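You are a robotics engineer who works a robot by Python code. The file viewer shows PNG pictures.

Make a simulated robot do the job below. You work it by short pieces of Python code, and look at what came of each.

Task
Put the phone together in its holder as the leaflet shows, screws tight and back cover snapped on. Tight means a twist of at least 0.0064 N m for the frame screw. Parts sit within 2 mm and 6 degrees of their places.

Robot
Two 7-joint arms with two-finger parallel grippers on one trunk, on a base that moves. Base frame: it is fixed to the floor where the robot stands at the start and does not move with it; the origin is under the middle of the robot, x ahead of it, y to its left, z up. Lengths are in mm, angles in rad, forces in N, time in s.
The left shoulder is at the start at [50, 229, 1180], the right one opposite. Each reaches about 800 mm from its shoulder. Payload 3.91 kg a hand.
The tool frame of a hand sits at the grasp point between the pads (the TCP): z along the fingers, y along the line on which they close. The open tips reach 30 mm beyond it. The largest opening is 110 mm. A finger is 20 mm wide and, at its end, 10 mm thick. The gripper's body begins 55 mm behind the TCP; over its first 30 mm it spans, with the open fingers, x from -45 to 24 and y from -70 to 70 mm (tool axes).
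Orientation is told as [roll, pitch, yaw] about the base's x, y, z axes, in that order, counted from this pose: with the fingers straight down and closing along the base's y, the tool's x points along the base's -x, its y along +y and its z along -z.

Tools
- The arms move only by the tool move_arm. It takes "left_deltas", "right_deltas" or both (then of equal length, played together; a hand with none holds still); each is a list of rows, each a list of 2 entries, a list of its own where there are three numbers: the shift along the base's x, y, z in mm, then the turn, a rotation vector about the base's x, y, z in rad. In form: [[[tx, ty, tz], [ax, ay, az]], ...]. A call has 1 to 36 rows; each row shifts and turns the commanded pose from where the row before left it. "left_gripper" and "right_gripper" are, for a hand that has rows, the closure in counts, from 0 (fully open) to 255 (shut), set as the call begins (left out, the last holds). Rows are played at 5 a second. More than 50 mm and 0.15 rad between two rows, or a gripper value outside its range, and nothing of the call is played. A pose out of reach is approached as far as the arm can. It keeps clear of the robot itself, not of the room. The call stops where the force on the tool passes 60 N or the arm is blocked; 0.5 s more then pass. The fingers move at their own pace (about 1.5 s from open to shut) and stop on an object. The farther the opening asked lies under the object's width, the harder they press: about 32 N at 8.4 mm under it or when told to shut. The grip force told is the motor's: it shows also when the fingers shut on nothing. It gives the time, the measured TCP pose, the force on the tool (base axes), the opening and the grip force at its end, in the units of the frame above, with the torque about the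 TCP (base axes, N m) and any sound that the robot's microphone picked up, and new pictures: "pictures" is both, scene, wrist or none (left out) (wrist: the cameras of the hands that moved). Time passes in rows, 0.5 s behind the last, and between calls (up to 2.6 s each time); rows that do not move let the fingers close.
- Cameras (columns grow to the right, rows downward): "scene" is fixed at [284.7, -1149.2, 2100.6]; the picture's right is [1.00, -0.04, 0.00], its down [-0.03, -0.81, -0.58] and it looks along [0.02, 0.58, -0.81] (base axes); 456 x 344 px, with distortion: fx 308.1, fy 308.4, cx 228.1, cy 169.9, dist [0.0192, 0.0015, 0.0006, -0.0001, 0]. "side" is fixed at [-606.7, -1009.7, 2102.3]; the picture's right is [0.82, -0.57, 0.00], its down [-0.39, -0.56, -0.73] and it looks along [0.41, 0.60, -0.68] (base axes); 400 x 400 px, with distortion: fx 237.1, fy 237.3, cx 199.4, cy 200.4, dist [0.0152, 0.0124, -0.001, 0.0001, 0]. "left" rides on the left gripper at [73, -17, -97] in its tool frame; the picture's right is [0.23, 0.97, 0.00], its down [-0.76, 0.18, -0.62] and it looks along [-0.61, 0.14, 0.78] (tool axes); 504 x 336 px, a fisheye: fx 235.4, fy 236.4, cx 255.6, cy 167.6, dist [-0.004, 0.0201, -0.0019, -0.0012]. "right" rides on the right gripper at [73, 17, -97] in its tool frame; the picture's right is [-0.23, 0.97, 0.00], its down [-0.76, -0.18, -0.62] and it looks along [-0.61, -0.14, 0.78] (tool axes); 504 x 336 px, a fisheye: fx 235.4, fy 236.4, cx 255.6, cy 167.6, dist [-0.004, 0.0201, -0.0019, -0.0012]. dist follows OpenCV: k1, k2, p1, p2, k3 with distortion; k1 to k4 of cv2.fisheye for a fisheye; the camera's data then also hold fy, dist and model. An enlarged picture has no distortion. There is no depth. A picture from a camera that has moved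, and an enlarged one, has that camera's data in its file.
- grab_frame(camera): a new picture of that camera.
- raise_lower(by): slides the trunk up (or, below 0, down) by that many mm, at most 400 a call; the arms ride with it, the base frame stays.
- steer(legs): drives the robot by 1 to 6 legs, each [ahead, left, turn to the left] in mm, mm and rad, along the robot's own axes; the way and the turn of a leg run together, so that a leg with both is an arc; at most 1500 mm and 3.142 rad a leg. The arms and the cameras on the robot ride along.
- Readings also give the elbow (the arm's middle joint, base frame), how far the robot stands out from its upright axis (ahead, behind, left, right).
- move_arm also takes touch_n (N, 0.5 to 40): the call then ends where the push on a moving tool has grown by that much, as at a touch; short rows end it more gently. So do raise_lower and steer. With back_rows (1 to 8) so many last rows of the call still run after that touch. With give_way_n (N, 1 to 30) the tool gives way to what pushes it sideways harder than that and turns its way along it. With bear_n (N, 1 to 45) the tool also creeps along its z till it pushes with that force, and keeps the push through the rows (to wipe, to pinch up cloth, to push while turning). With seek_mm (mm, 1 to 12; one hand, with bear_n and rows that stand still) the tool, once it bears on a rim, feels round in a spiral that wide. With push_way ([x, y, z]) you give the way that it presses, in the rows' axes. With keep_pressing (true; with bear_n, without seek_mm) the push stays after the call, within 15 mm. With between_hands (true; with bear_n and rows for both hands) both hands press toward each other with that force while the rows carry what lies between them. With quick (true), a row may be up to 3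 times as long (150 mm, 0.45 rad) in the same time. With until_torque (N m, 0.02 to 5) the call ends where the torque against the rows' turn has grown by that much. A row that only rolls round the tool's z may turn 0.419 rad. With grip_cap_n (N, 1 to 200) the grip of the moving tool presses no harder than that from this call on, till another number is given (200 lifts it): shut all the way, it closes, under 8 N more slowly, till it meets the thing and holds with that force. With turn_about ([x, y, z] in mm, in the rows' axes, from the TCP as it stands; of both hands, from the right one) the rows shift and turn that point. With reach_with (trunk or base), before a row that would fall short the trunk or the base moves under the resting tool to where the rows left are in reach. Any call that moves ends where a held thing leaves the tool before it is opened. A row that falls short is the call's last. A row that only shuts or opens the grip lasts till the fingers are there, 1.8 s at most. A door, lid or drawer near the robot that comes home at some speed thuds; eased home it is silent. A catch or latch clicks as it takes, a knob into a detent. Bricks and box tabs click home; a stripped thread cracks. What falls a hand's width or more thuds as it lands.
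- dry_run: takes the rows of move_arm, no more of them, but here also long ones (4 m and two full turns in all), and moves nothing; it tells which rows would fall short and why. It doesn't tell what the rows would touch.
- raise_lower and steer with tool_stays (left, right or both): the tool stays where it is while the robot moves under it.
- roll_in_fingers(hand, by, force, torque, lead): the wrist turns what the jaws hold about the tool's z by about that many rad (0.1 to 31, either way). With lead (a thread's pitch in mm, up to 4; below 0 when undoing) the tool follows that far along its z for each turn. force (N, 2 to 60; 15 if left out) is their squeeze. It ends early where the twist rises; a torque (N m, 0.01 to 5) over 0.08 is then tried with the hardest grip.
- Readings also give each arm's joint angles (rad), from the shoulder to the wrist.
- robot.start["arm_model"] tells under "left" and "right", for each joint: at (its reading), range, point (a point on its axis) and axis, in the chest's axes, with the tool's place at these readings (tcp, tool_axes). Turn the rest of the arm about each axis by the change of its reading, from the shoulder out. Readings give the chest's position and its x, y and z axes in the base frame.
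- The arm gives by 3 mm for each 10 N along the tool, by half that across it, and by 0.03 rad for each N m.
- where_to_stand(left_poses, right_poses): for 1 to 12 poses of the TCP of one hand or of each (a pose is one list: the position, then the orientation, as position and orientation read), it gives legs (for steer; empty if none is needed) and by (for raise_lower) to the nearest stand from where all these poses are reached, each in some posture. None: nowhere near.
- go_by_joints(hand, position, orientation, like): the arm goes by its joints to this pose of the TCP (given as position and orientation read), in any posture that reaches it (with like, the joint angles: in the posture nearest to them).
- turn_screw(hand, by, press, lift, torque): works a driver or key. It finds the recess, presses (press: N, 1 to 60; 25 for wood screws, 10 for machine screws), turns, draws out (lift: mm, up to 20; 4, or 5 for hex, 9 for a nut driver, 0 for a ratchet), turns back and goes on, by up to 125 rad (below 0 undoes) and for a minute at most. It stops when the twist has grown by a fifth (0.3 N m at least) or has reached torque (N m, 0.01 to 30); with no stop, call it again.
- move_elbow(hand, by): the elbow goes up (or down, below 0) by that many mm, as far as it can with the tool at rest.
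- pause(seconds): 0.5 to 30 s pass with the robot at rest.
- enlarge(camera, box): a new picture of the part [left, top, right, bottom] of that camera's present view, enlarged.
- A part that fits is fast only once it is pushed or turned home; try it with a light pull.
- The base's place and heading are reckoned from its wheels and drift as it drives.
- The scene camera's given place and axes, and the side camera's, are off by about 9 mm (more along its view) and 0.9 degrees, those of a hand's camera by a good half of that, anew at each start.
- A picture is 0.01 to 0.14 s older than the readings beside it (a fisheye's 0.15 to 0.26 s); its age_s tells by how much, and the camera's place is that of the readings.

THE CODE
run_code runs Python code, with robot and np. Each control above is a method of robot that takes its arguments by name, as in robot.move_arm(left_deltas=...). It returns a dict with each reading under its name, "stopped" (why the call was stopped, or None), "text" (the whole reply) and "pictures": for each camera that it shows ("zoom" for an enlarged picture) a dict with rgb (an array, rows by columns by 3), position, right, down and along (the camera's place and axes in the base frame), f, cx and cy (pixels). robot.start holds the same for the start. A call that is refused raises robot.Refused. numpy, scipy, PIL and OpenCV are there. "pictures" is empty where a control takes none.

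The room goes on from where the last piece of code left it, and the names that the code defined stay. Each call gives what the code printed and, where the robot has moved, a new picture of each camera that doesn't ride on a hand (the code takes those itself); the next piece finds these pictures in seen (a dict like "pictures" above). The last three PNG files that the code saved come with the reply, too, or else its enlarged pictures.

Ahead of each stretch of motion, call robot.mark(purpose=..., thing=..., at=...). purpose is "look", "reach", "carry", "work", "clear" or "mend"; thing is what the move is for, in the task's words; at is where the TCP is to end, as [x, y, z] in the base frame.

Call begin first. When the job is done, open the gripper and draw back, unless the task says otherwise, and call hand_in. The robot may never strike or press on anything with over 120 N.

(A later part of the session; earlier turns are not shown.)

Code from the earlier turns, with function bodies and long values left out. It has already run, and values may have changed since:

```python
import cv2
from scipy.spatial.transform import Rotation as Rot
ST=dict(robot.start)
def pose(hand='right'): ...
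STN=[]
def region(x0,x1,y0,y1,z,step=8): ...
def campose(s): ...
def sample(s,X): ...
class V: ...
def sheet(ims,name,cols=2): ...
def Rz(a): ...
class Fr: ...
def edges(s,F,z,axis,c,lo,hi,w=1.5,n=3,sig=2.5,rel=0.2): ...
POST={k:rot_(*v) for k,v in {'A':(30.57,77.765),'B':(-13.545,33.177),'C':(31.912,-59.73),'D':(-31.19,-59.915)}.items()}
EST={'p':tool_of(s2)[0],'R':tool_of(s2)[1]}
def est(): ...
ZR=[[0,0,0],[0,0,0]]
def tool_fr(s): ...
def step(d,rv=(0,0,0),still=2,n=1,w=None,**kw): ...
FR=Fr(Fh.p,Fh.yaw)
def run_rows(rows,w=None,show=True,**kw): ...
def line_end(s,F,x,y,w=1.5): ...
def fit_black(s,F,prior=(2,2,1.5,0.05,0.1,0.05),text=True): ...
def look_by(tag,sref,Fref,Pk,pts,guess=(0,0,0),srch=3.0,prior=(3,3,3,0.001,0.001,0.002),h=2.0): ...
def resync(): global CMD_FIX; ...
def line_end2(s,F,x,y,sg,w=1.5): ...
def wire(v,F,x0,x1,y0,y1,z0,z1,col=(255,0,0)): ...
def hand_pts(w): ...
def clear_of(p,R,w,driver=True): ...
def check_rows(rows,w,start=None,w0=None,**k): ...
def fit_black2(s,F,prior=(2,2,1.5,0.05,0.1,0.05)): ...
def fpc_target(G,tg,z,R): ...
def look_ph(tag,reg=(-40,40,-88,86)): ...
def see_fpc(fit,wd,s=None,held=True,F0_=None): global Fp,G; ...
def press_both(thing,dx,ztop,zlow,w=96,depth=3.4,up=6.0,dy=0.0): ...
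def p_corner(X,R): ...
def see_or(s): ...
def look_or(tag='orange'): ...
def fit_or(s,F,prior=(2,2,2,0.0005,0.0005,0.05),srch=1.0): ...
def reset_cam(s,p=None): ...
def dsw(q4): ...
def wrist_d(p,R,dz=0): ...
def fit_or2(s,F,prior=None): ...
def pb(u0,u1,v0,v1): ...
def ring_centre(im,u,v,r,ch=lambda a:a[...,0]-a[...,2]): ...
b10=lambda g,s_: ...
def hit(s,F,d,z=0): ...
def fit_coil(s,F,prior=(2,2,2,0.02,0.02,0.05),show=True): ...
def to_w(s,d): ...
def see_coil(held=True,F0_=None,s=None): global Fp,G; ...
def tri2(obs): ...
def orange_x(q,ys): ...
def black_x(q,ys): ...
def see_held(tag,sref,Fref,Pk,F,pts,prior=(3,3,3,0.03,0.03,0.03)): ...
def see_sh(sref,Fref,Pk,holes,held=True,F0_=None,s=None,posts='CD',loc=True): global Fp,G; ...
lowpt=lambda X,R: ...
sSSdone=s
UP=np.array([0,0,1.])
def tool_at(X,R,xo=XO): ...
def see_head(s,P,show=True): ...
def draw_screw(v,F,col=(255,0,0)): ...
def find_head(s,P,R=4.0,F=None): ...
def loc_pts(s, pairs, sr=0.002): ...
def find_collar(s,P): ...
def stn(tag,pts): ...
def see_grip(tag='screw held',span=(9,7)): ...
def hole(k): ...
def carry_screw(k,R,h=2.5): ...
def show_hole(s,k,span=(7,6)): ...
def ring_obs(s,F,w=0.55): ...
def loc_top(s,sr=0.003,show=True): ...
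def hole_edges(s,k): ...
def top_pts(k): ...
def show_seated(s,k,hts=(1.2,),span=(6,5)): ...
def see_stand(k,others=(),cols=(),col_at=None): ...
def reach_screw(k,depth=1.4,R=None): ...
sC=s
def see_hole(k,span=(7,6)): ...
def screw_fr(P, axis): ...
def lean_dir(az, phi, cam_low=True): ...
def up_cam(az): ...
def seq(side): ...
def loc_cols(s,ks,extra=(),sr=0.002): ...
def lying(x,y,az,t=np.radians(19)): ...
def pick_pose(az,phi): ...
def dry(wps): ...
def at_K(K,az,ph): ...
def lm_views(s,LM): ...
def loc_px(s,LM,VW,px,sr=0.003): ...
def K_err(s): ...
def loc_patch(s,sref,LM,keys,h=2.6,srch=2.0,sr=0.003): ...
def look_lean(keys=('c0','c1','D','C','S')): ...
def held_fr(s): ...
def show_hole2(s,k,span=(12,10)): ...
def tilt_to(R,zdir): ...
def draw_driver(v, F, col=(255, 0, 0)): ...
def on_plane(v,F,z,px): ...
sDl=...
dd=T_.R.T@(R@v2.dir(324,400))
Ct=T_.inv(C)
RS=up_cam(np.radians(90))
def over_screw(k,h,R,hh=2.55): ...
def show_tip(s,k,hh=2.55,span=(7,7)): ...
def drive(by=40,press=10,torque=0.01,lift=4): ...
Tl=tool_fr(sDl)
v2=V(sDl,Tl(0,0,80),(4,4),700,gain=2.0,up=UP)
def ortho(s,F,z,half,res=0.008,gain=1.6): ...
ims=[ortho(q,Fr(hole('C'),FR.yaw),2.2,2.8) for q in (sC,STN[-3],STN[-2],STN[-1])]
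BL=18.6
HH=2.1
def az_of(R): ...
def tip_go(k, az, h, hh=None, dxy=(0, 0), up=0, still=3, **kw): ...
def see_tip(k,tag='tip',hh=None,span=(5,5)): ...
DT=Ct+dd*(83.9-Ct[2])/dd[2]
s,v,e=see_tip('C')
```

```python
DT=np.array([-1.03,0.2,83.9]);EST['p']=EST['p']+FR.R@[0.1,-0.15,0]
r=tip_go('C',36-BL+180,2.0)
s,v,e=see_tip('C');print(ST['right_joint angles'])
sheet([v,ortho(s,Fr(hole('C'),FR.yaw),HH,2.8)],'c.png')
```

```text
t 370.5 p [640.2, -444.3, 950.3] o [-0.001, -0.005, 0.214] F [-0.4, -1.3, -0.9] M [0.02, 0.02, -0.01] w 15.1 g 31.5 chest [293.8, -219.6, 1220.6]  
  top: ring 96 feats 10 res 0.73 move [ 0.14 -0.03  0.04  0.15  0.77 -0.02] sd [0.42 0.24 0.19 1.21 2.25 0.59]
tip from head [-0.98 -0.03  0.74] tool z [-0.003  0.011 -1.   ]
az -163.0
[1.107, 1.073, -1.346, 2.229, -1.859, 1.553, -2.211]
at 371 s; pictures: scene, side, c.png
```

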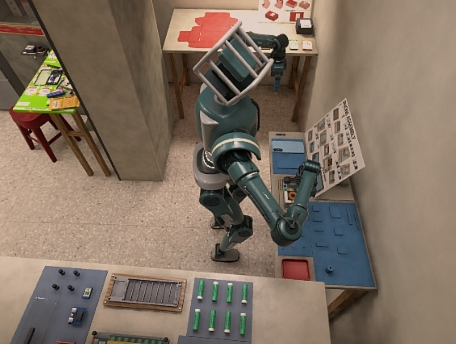

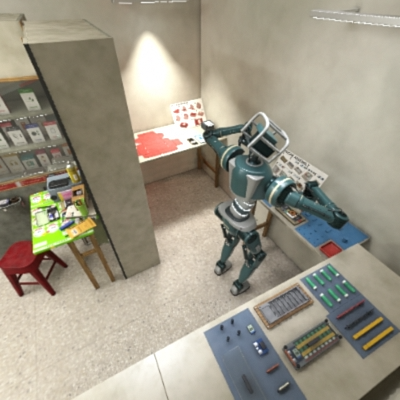

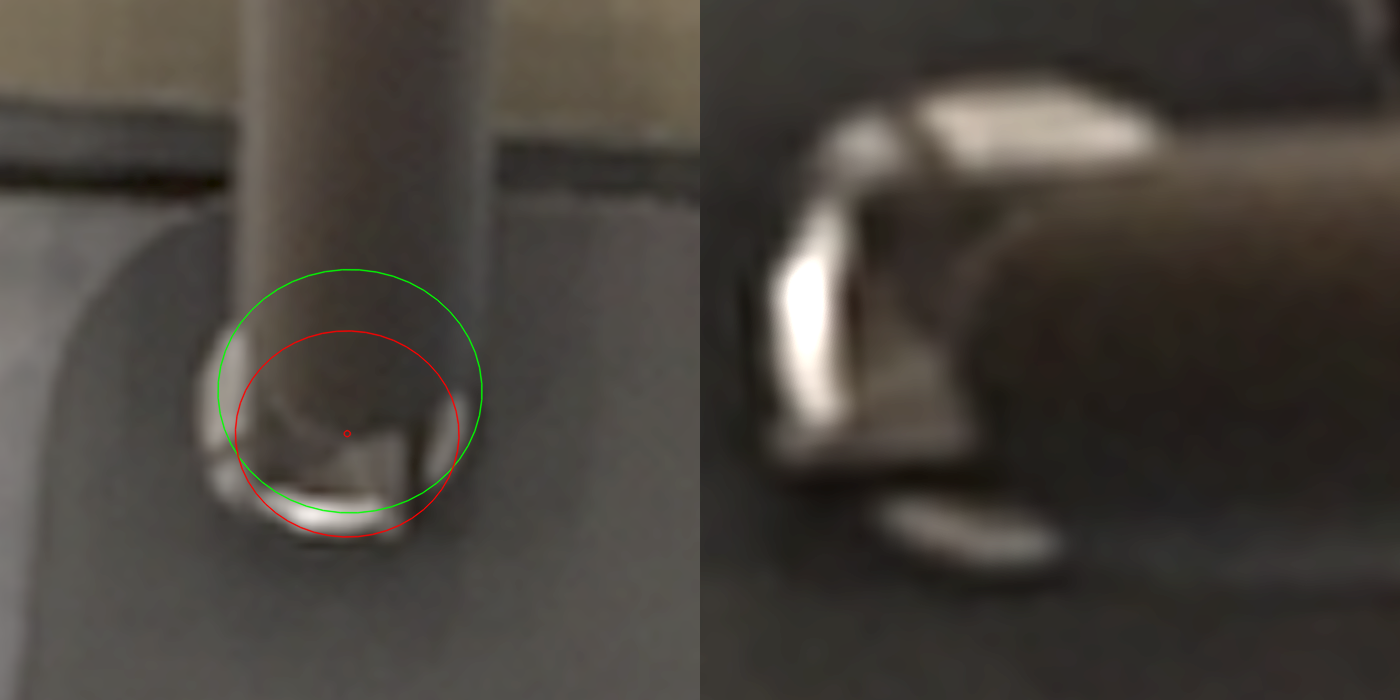

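```python
DT=np.array([-1.03,0.05,83.9])
r=step(FR.R@np.array([1.05,0.4,0]),still=3)
s,v,e=see_tip('C')
sheet([v,ortho(s,Fr(hole('C'),FR.yaw),HH,2.8)],'c.png')
```

```text
t 371.4 p [643.9, -443.8, 949.7] o [-0.001, -0.004, 0.212] F [1.1, -0.5, -0.2] M [0.01, -0.01, 0.0] w 15.1 g 31.9 chest [293.9, -219.6, 1220.6]  
  top: ring 96 feats 10 res 0.82 move [ 1.09 -1.11  0.06  6.35  5.88 -1.75] sd [0.57 0.27 0.23 1.38 3.04 0.65]
tip from head [0.92 0.81 1.88] tool z [ 0.004  0.01  -1.   ]
az -163.0
at 371 s; pictures: scene, side, c.png
```

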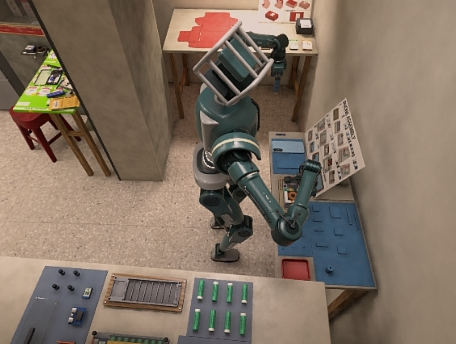

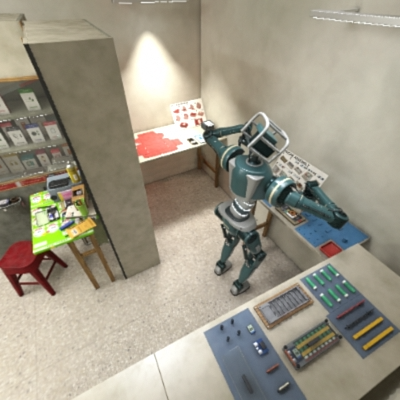

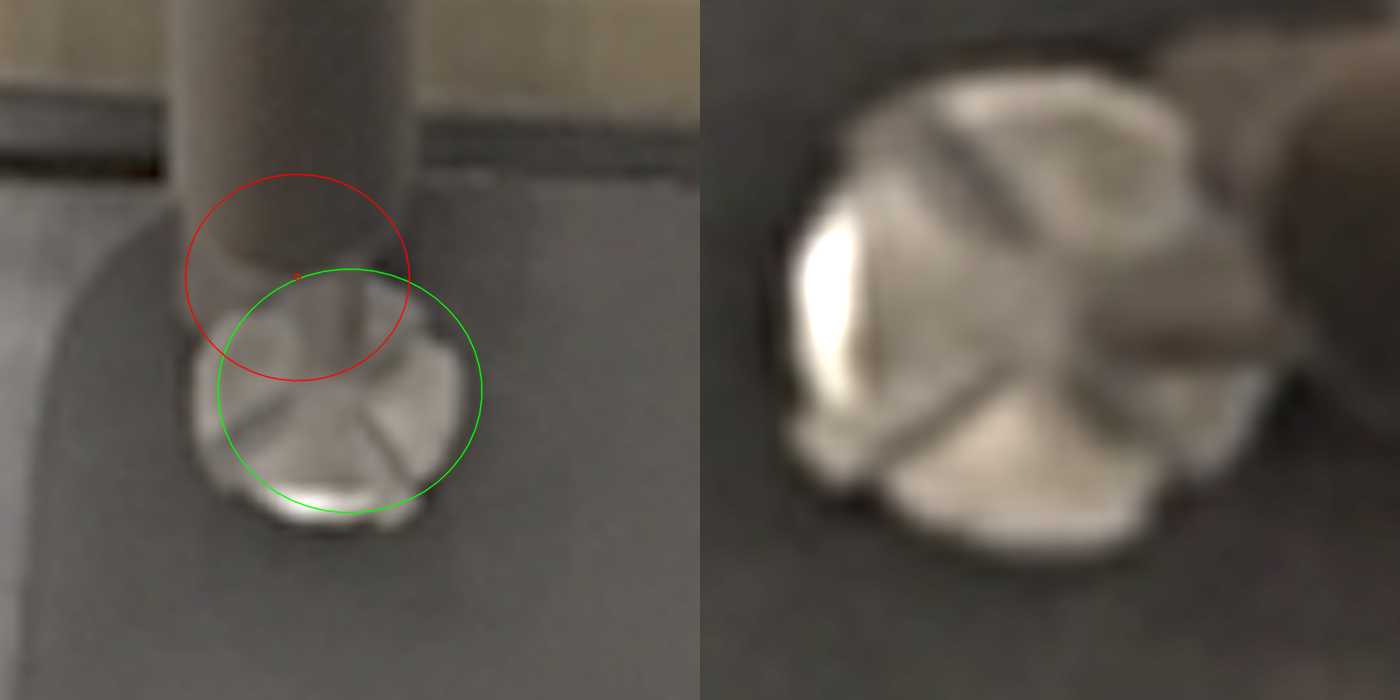

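```python
r=run_rows([[(FR.R@np.array([-0.7,-0.35,-0.5])).tolist(),[0,0,0]]]+[[[0,0,-0.5],[0,0,0]]]*3+[ZR]*3)
s,v,e=see_tip('C')
sheet([v,ortho(s,Fr(hole('C'),FR.yaw),HH,2.8)],'c.png')
```

```text
t 372.9 p [643.9, -445.2, 949.2] o [0.004, -0.002, 0.21] F [-1.8, 0.9, 3.5] M [0.1, 0.12, -0.03] w 15.1 g 31.9 chest [293.6, -219.4, 1220.7]  
  top: ring 96 feats 10 res 0.76 move [ 0.14 -0.08 -0.    0.42  0.69  0.1 ] sd [0.42 0.24 0.19 1.23 2.22 0.58]
tip from head [ 0.52  0.41 -0.23] tool z [-0.006  0.014 -1.   ]
az -163.0
at 373 s; pictures: scene, side, c.png
```

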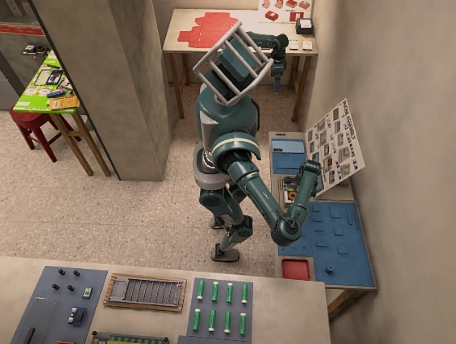

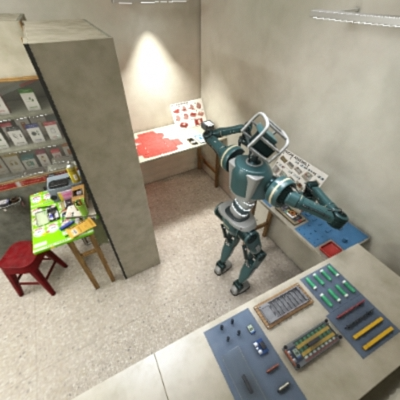

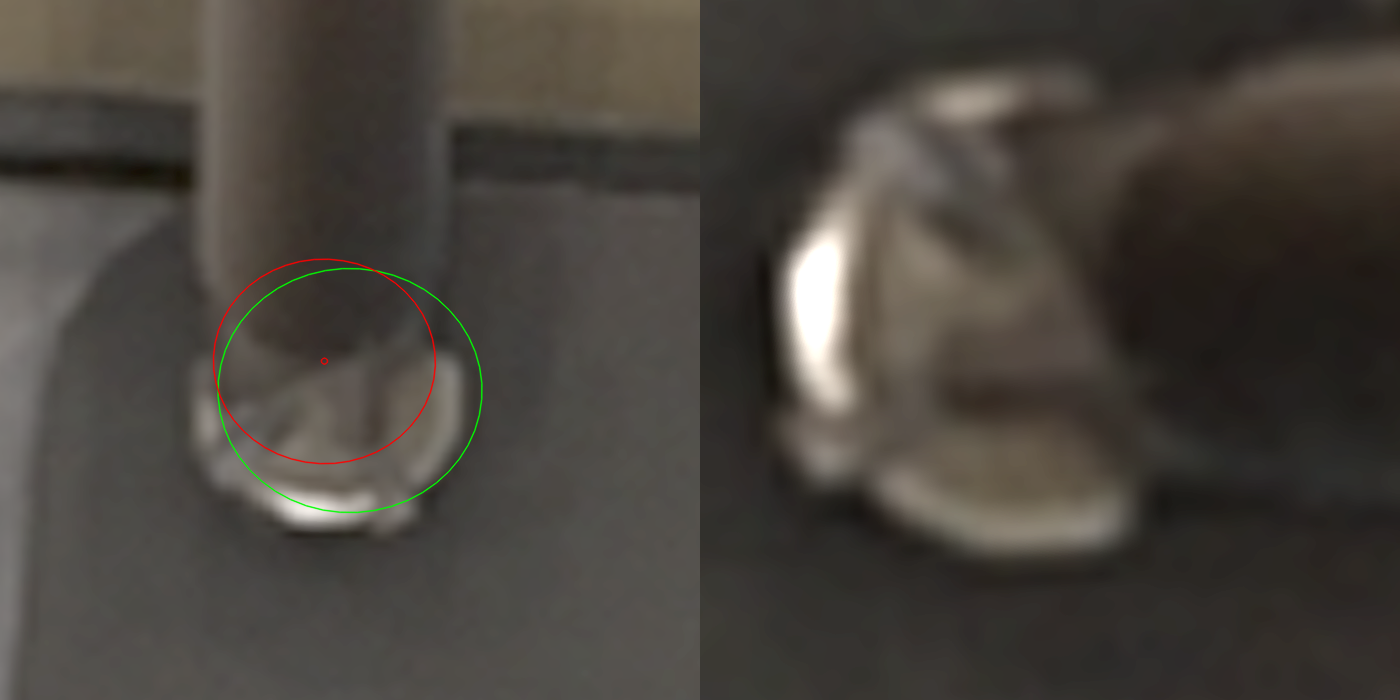

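```python
r=run_rows([[(FR.R@np.array([-0.3,0.06,0])).tolist(),[0,0,0]]]*4+[ZR]*3)
EST['p']=EST['p']+[0.8,0,0]
s,v,e=see_tip('C')
sheet([v,ortho(s,Fr(hole('C'),FR.yaw),HH,2.8)],'c.png')
```

```text
t 374.5 p [642.3, -444.2, 948.7] o [0.002, -0.007, 0.21] F [0.8, 0.7, 1.6] M [0.01, -0.08, 0.0] w 15.1 g 32.0 chest [293.8, -219.4, 1220.6]  
  top: ring 96 feats 10 res 0.63 move [ 0.02 -0.03 -0.01  0.15  0.09  0.05] sd [0.39 0.23 0.18 1.19 2.1  0.56]
tip from head [ 0.33  0.4  -0.09] tool z [ 0.002  0.011 -1.   ]
az -163.0
at 375 s; pictures: scene, side, c.png
```

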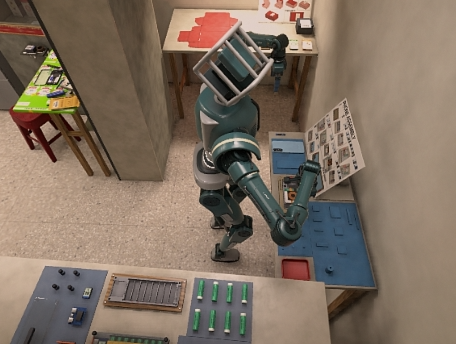

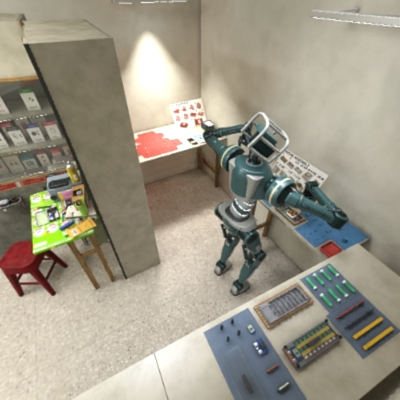

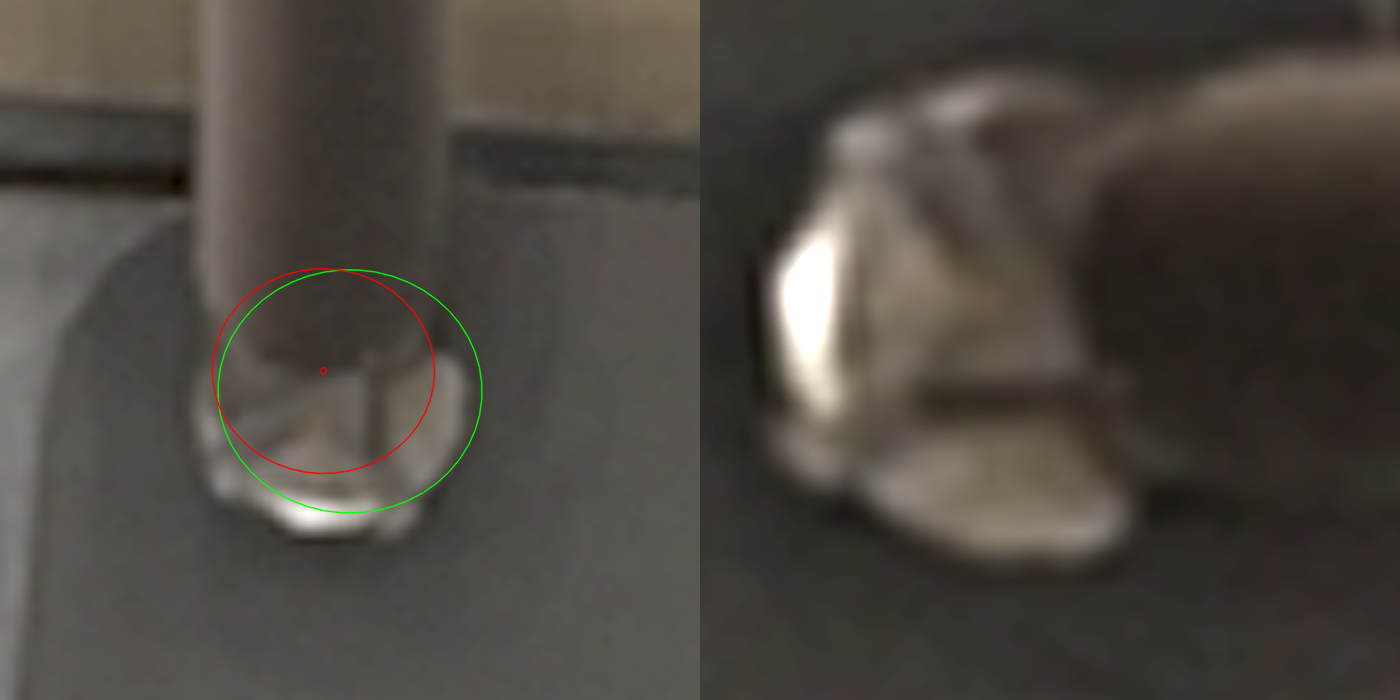

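```python
r=run_rows([[(FR.R@np.array([-0.2,-0.15,-0.1])).tolist(),[0,0,0]]]*4+[ZR]*3)
EST['p']=EST['p']+[0.3,0.2,0.2]
s,v,e=see_tip('C')
sheet([v,ortho(s,Fr(hole('C'),FR.yaw),HH,2.8)],'c.png')
```

```text
t 376.0 p [640.9, -444.2, 948.0] o [0.001, -0.01, 0.21] F [1.3, 0.4, 0.6] M [0.01, -0.24, 0.03] w 15.1 g 32.4 chest [294.0, -219.5, 1220.6]  
  top: ring 96 feats 10 res 0.75 move [ 0.01 -0.04 -0.02  0.18  0.02  0.05] sd [0.39 0.24 0.19 1.23 2.11 0.66]
tip from head [-0.36  0.19 -0.98] tool z [ 0.01   0.012 -1.   ]
az -163.0
at 376 s; pictures: scene, side, c.png
```

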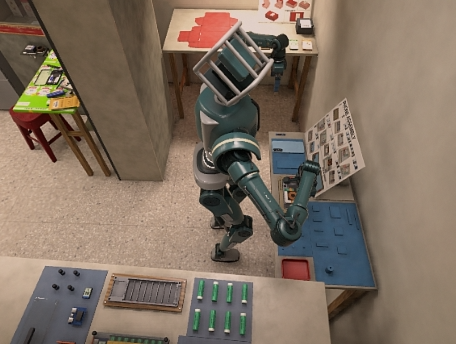

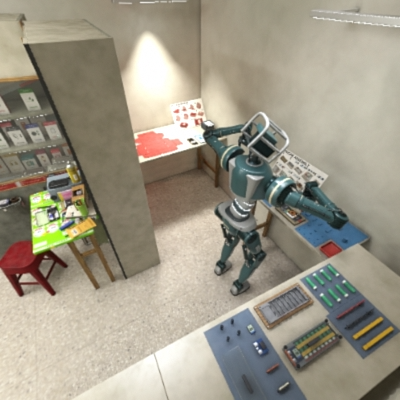

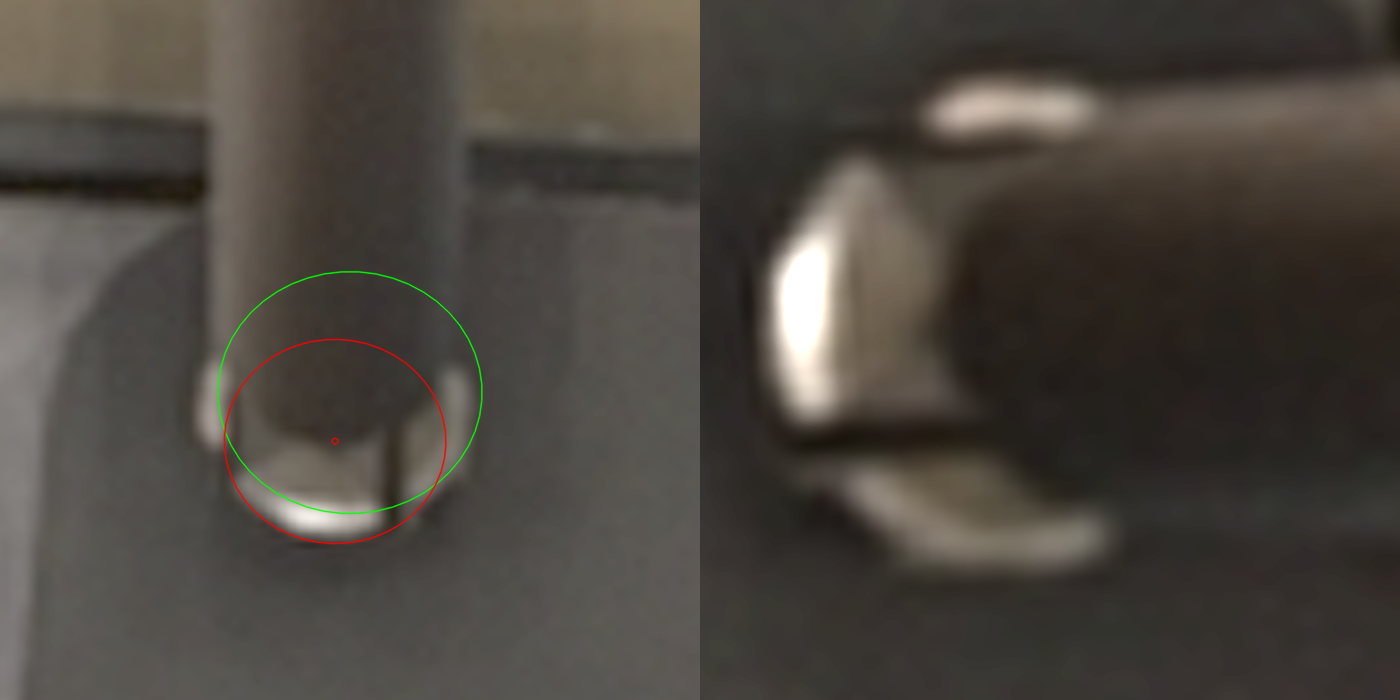

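```python
r=run_rows([[(FR.R@np.array([0.35,0.0,-0.1])).tolist(),[0,0,0]]]*2+[ZR]*3)
s,v,e=see_tip('C')
sheet([v,ortho(s,Fr(hole('C'),FR.yaw),HH,2.8)],'c.png')
```

```text
t 377.1 p [640.9, -444.2, 948.0] o [0.001, -0.01, 0.21] F [1.7, 0.0, 0.7] M [0.02, -0.21, 0.02] w 15.1 g 31.7 chest [294.0, -219.5, 1220.6]  
  top: ring 96 feats 10 res 0.71 move [ 0.07  0.02  0.04 -0.12  0.4  -0.04] sd [0.4  0.24 0.19 1.23 2.14 0.65]
tip from head [-0.39  0.19 -0.92] tool z [ 0.009  0.011 -1.   ]
az -163.0
at 377 s; pictures: scene, side, c.png
```

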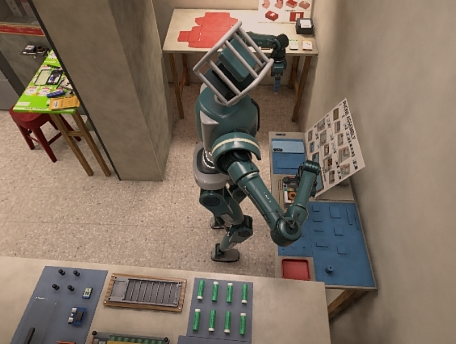

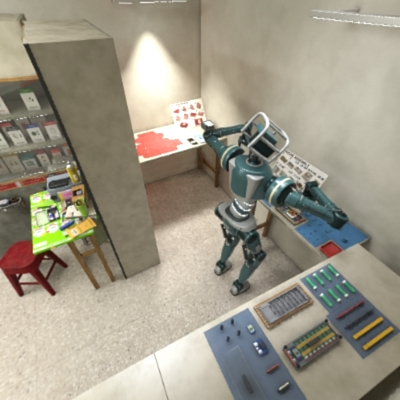

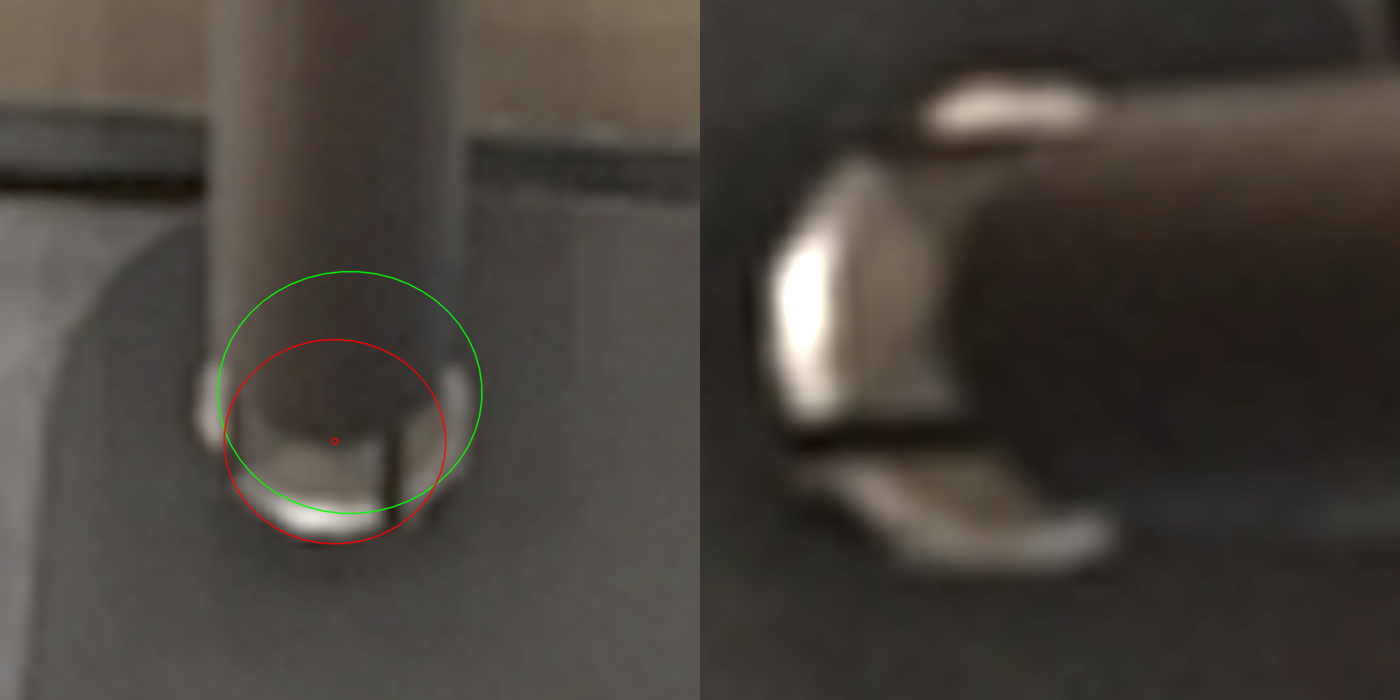

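```python
sC_in=s
robot.mark(purpose='work',thing='frame screw',at=(EST['p']-[0,0,1]).round(1).tolist())
r=drive(by=40,press=8)
print(ST['right_joint angles'])
s,v,e=see_tip('C')
sheet([v,ortho(s,Fr(hole('C'),FR.yaw),HH,2.8)],'c.png')
```

```text
t 426.9 stop None | p [642.3, -444.4, 952.2] o [-0.004, 0.023, 1.798] F [0.0, 0.2, -0.9] M [0.03, -0.02, 0.01] w 15.1 g 31.8
    ['turned: 9.477']
[0.63, 0.908, -0.777, 2.231, -2.03, 1.873, 2.379]
  top: ring 0 feats 5 res 0.07 move [ 0.04 -0.   -0.03  0.13  0.03  0.59] sd [0.6  0.63 1.02 2.93 2.92 2.7 ]
tip from head [-1.68 -1.07  1.89] tool z [ 0.011 -0.02  -1.   ]
az -71.9
at 427 s; pictures: scene, side, c.png
```

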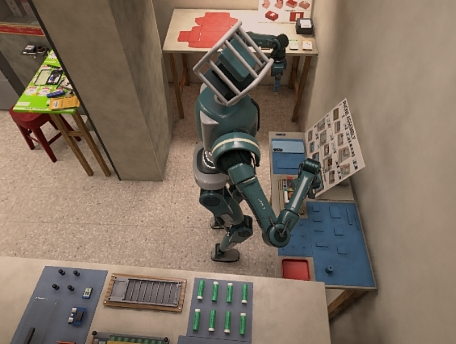

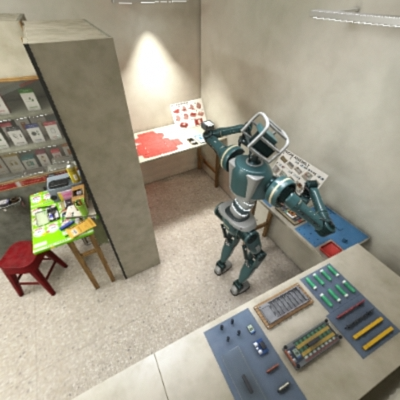

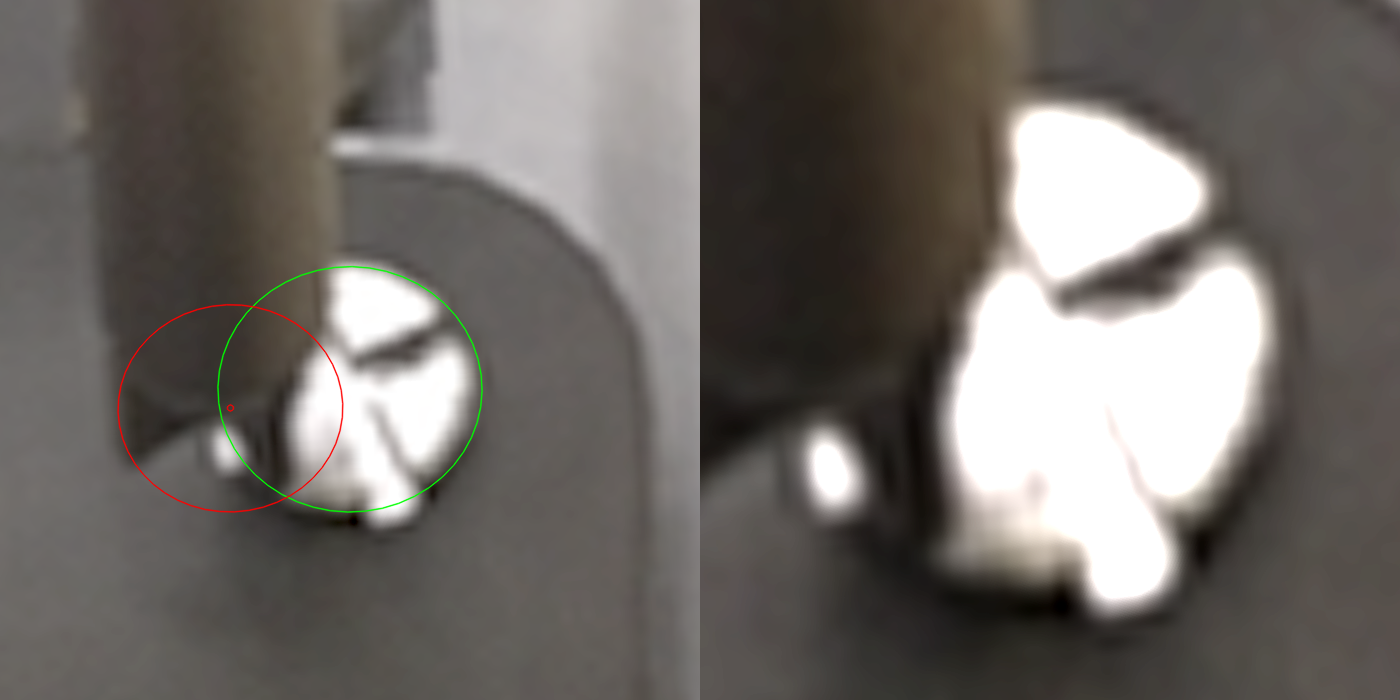

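```python
sC_1=s
Fh=Fr(hole('C'),FR.yaw)
qs=[sSSdone,sC,STN[-7],sC_1];print([(q['id'],q['tag']) for q in STN[-10:]])
ims=[ortho(q,Fh,0,6,res=0.02,gain=1.2) for q in qs]
for im in ims: cv2.drawMarker(im,(300,300),(255,0,0),cv2.MARKER_CROSS,20,1)
sheet(ims+[ortho(sC_1,Fh,HH,2.4,gain=0.9)],'c.png',cols=3)
```

```text
[(184, 'driven C'), (185, 'tip C'), (186, 'tip C'), (187, 'tip C'), (188, 'tip C'), (189, 'tip C'), (190, 'tip C'), (191, 'tip C'), (192, 'tip C'), (193, 'tip C')]
at 427 s; pictures: c.png
```

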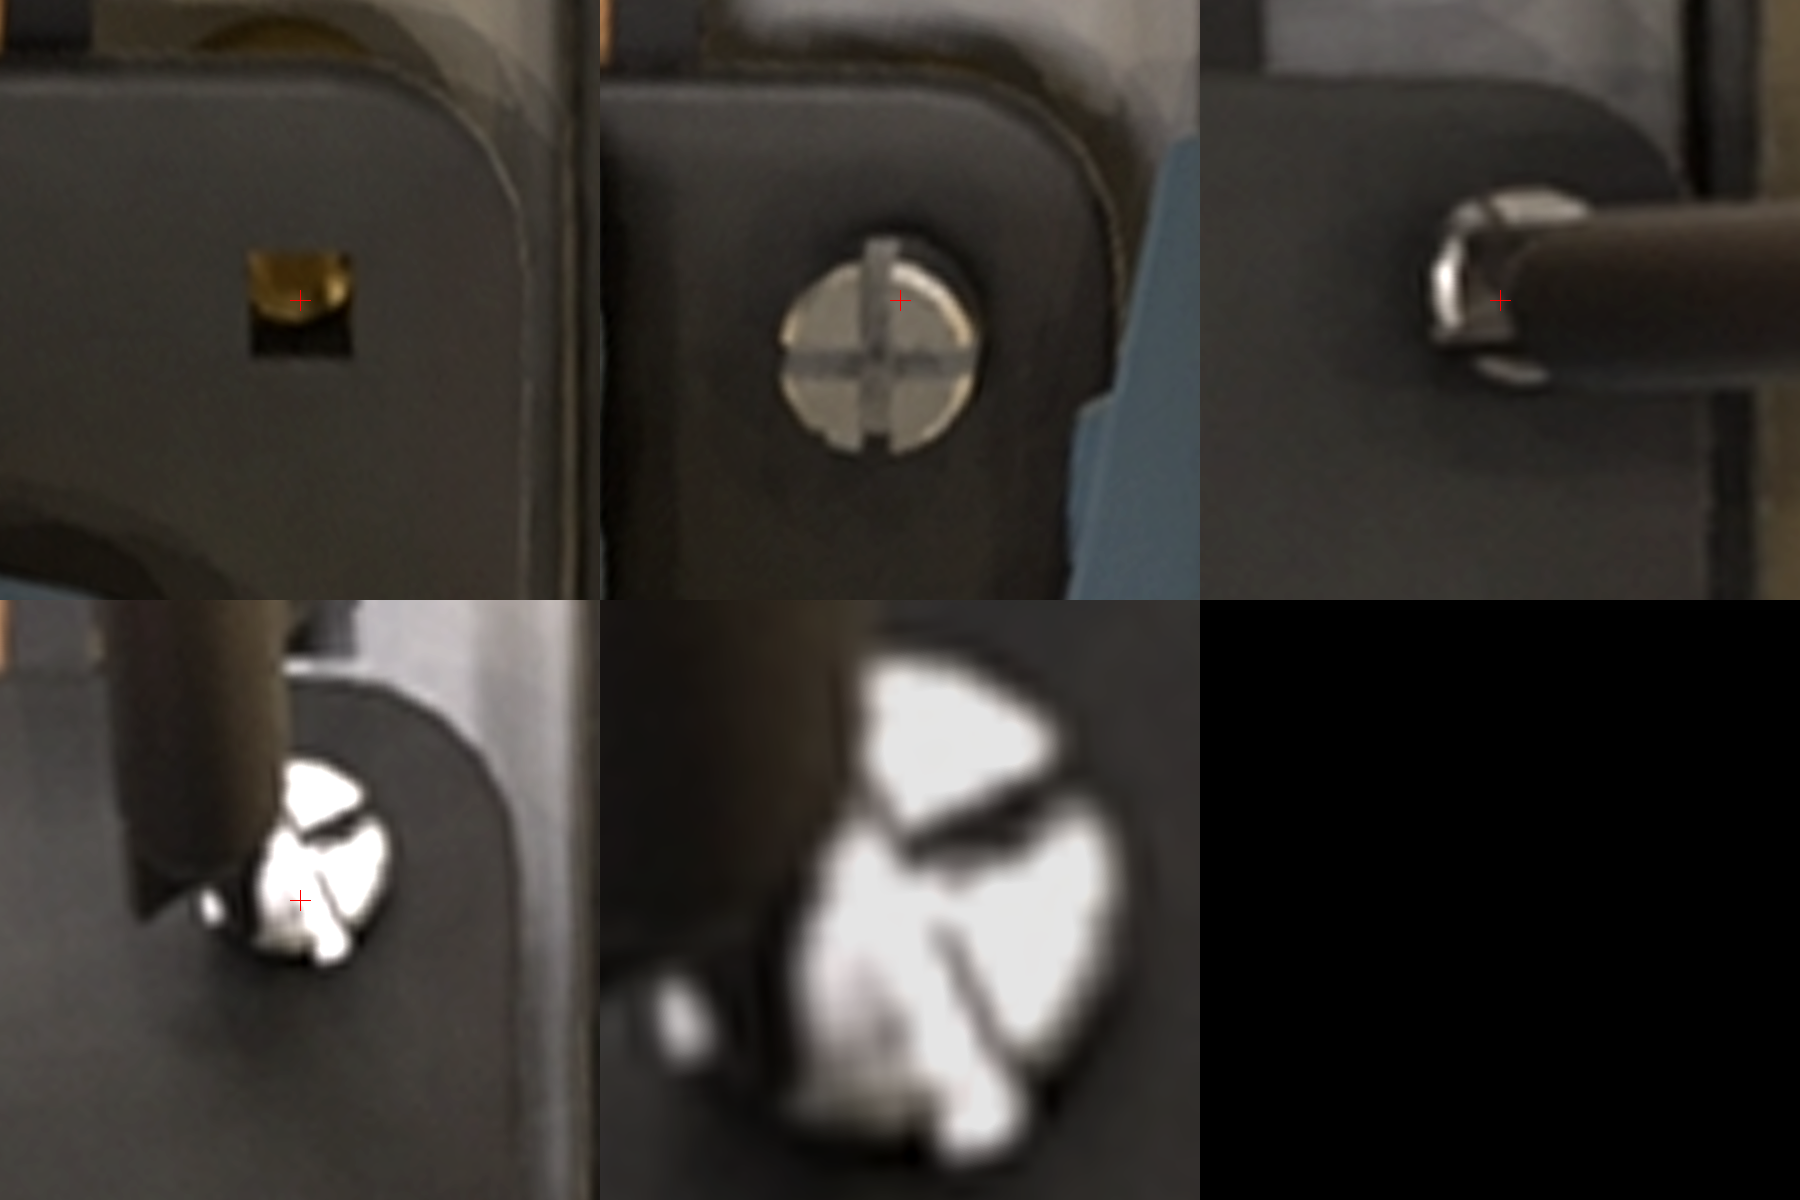

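```python
def roll_rows(p,R,da,t1=None,wmax=0.40,ease=True):
    # turn about the vertical through the tip by da (rad, ccw from above); the tip goes straight to t1
    t0=p+R@DT;t1=t0 if t1 is None else t1;rows=[];R0=R
    n=max(1,int(np.ceil(abs(da)/wmax)))
    while True:
        w=np.ones(n)
        if ease and n>=4: w[0]=0.55;w[-1]=0.45
        w/=w.sum()
        if abs(da)*w.max()<=wmax: break
        n+=1
    for f in np.cumsum(w):
        Ri=Rz(da*f)@R0;pi=t0+(t1-t0)*f-Ri@DT;rows.append([(pi-p).tolist(),Rot.from_matrix(Ri@R.T).as_rotvec().tolist()]);p,R=pi,Ri
    return rows,p,R
def wind_rows(k,da,h,dxy=(0,0),up=0,hh=None,level=True):
    hh=HH if hh is None else hh;p,R=est();rows=[];t0=p+R@DT;t1=hole(k)+FR.R@[dxy[0],dxy[1],hh+h]
    R1=up_cam(np.radians(az_of(R))) if level else R;tilt=Rot.from_matrix(R1@R.T).as_rotvec()
    if np.linalg.norm(tilt)<0.007: R1=R;tilt=np.zeros(3)
    if up or tilt.any():
        p1=t0+[0,0,up]-R1@DT;rows.append([(p1-p).tolist(),tilt.tolist()]);p,R=p1,R1
    r2,p,R=roll_rows(p,R,np.radians(da),t1);return rows+r2
robot.mark(purpose='mend',thing='frame screw',at=over_screw('C',-0.9,RS,HH).round(1).tolist())
EST['R']=pose()[1]
rows=wind_rows('C',189.4-az_of(EST['R']),1.5,dxy=(-0.3,0.2),up=0.8)
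print(len(rows),robot.dry_run(right_deltas=rows)['text'])
r=run_rows(rows+[ZR]*3)
s,v,e=see_tip('C');print(ST['right_joint angles'])
sheet([v,ortho(s,Fr(hole('C'),FR.yaw),HH,2.8)],'c.png')
```

```text
14 every row is in reach
t 430.4 p [644.4, -444.5, 952.3] o [0.005, 0.001, 0.081] F [-0.1, -0.4, 0.0] M [0.02, 0.0, -0.03] w 15.1 g 31.8 chest [293.9, -218.2, 1222.5]  
  top: ring 96 feats 10 res 0.85 move [ 0.28 -0.16  0.02  0.75  1.37  0.21] sd [0.46 0.26 0.19 1.28 2.42 0.55]
tip from head [ 1.29 -0.11  3.38] tool z [-0.007  0.019 -1.   ]
az -170.3
[0.977, 1.051, -1.189, 2.218, -1.881, 1.62, -2.112]
at 430 s; pictures: scene, side, c.png
```

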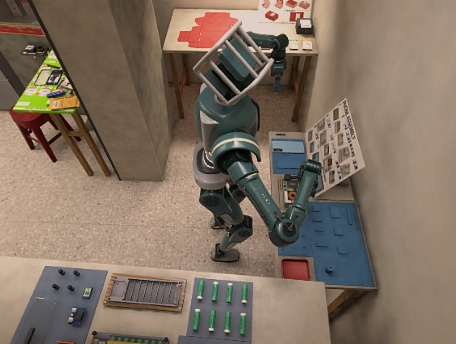

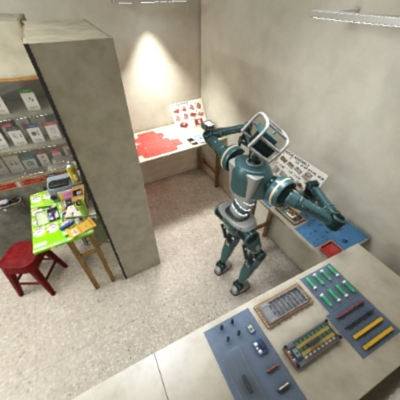

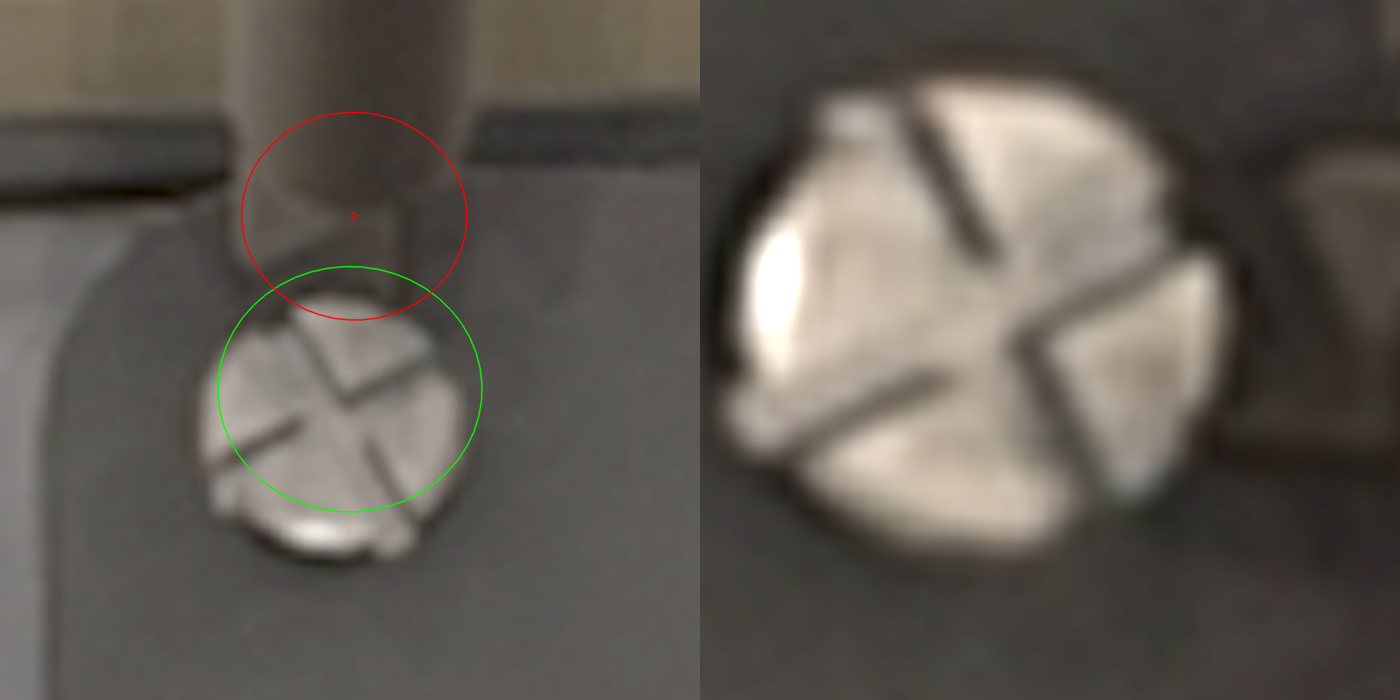

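```python
sC_2=s;SID={q['id']:q for q in STN}
qs=[SID[188],sC_2,SID[183],SID[184],sC_1,SID[189]]
ims=[ortho(q,Fh,0,6,res=0.02,gain=1.5) for q in qs]
for im in ims: cv2.drawMarker(im,(300,300),(255,0,0),cv2.MARKER_CROSS,20,1)
sheet(ims,'c.png',cols=3)
for q in qs:
    C_=Fh.inv(campose(q)[0]);print(q['id'],(-C_[:2]/C_[2]).round(3),'X+',edges(q,Fh,0,0,4.5,-4.5,-2.5,w=0.8,n=3),'Y+',edges(q,Fh,0,1,4.5,-3,0.5,w=0.8,n=3))
```

```text
188 [0.412 0.024] X+ [(4.42, -2.7), (4.69, 0.6), (5.24, 1.5)] Y+ [(4.61, 4.1)]
194 [ 0.393 -0.015] X+ [(4.16, -2.7), (5.19, 3.0)] Y+ [(4.55, 4.8)]
183 [-0.096 -0.394] X+ [(4.27, -0.9), (4.67, -2.5), (5.02, 1.8)] Y+ [(4.35, -5.8), (4.69, 2.7), (5.17, 3.8)]
184 [-0.341 -0.177] X+ [(4.25, -2.3), (4.72, -3.5), (5.21, 1.4)] Y+ [(4.12, -2.5), (4.43, 4.6)]
193 [-0.006  0.394] X+ [(4.39, 1.6), (4.89, 2.2), (5.25, -1.8)] Y+ [(4.51, 3.5), (4.82, -3.5)]
189 [0.407 0.03 ] X+ [(4.29, -2.5), (5.2, 2.8)] Y+ [(4.6, 3.9)]
at 430 s; pictures: c.png
```

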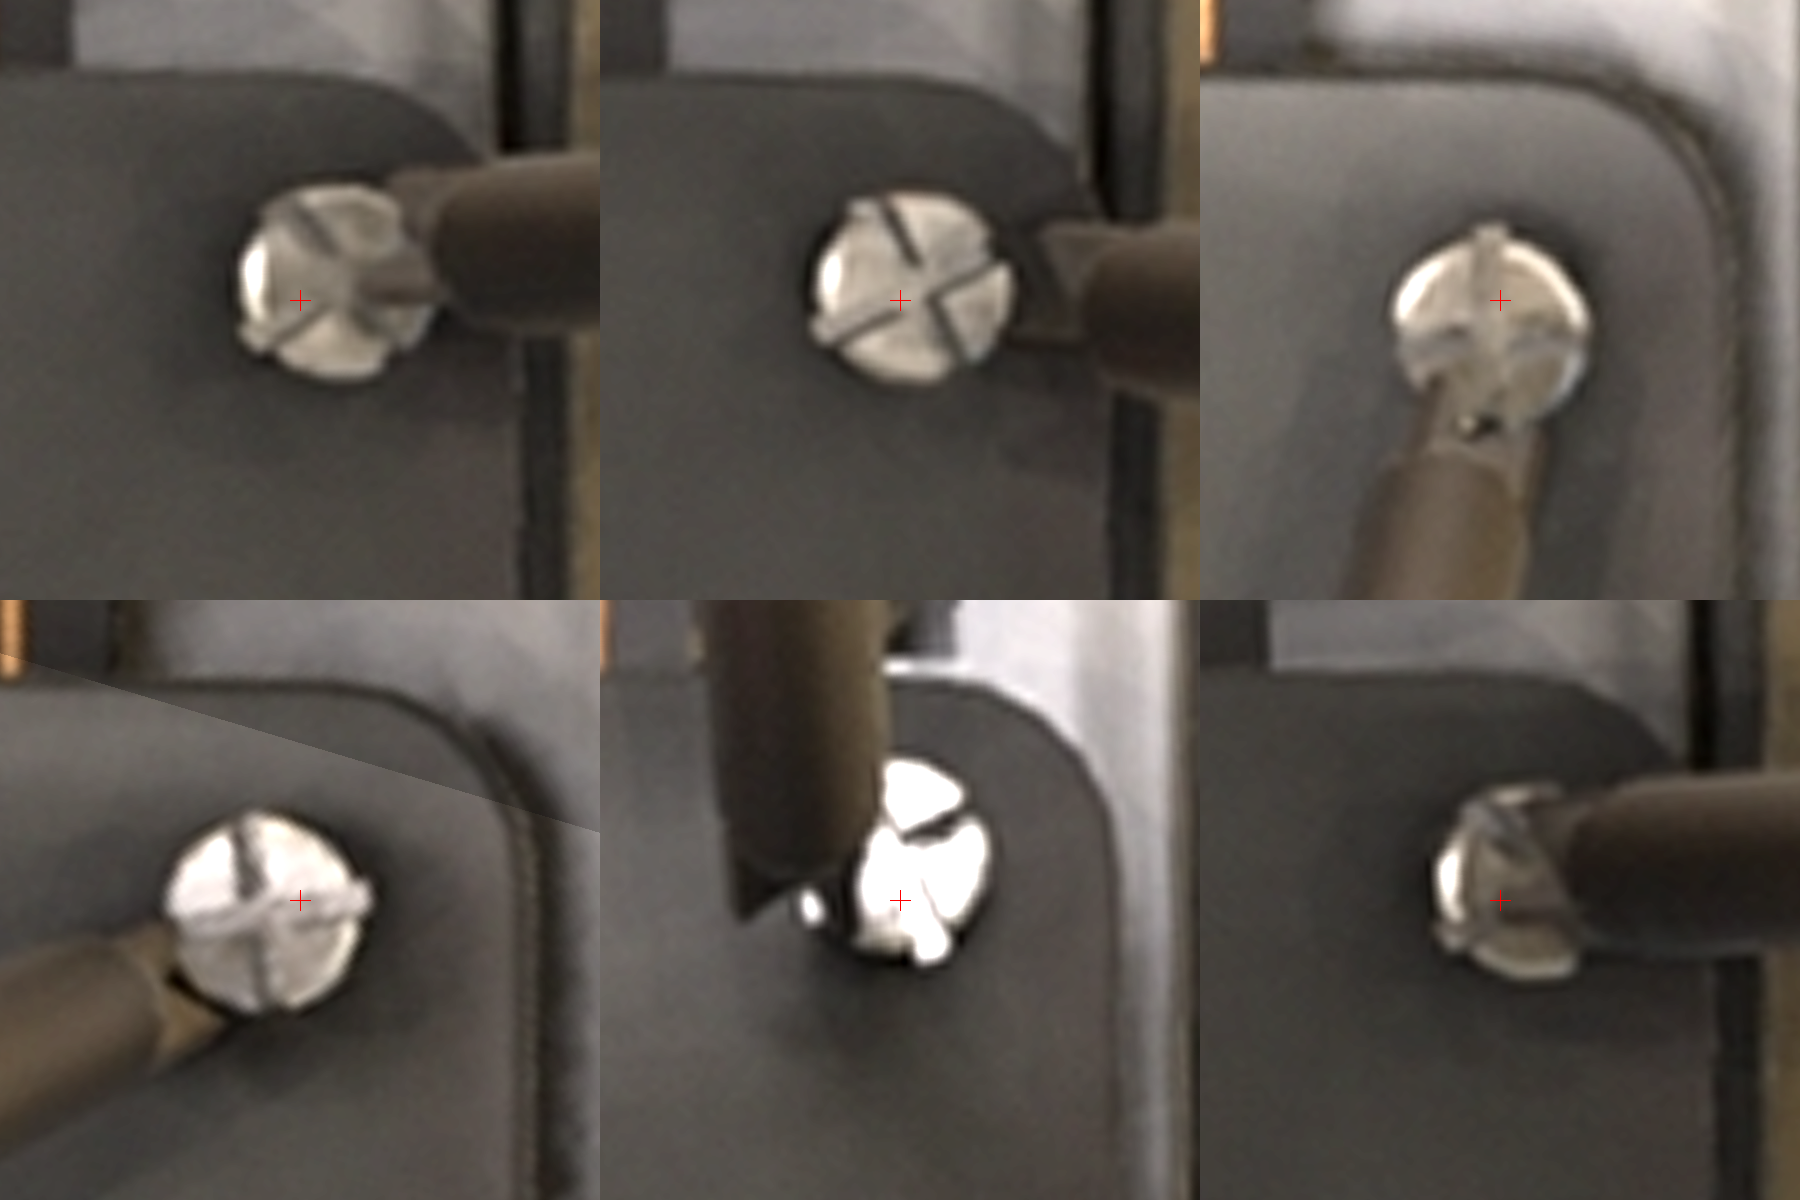

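```python
HH=1.65
robot.mark(purpose='work',thing='frame screw',at=over_screw('C',-0.9,RS,HH).round(1).tolist())
def rowF(x,y,z,a=0): return [(FR.R@np.array([x,y,z])).tolist(),[0,0,a]]
r=run_rows([rowF(-1.55,0.33,-1.8),rowF(0,0,-1.5),rowF(0,0,-0.9),rowF(0,0,-0.6)]+[ZR]*3)
s,v,e=see_tip('C')
sheet([v,ortho(s,Fr(hole('C'),FR.yaw),HH,2.8)],'c.png')
```

```text
t 431.9 p [641.1, -444.4, 949.1] o [0.006, 0.001, 0.078] F [-0.1, -0.2, -0.3] M [0.05, 0.0, 0.01] w 15.1 g 32.2 chest [293.9, -218.2, 1222.5]  
  top: ring 96 feats 10 res 0.87 move [-0.05  0.   -0.01 -0.03 -0.28  0.02] sd [0.43 0.25 0.18 1.24 2.27 0.67]
tip from head [-0.34  0.17  0.03] tool z [-0.001  0.014 -1.   ]
az -170.4
at 432 s; pictures: scene, side, c.png
```

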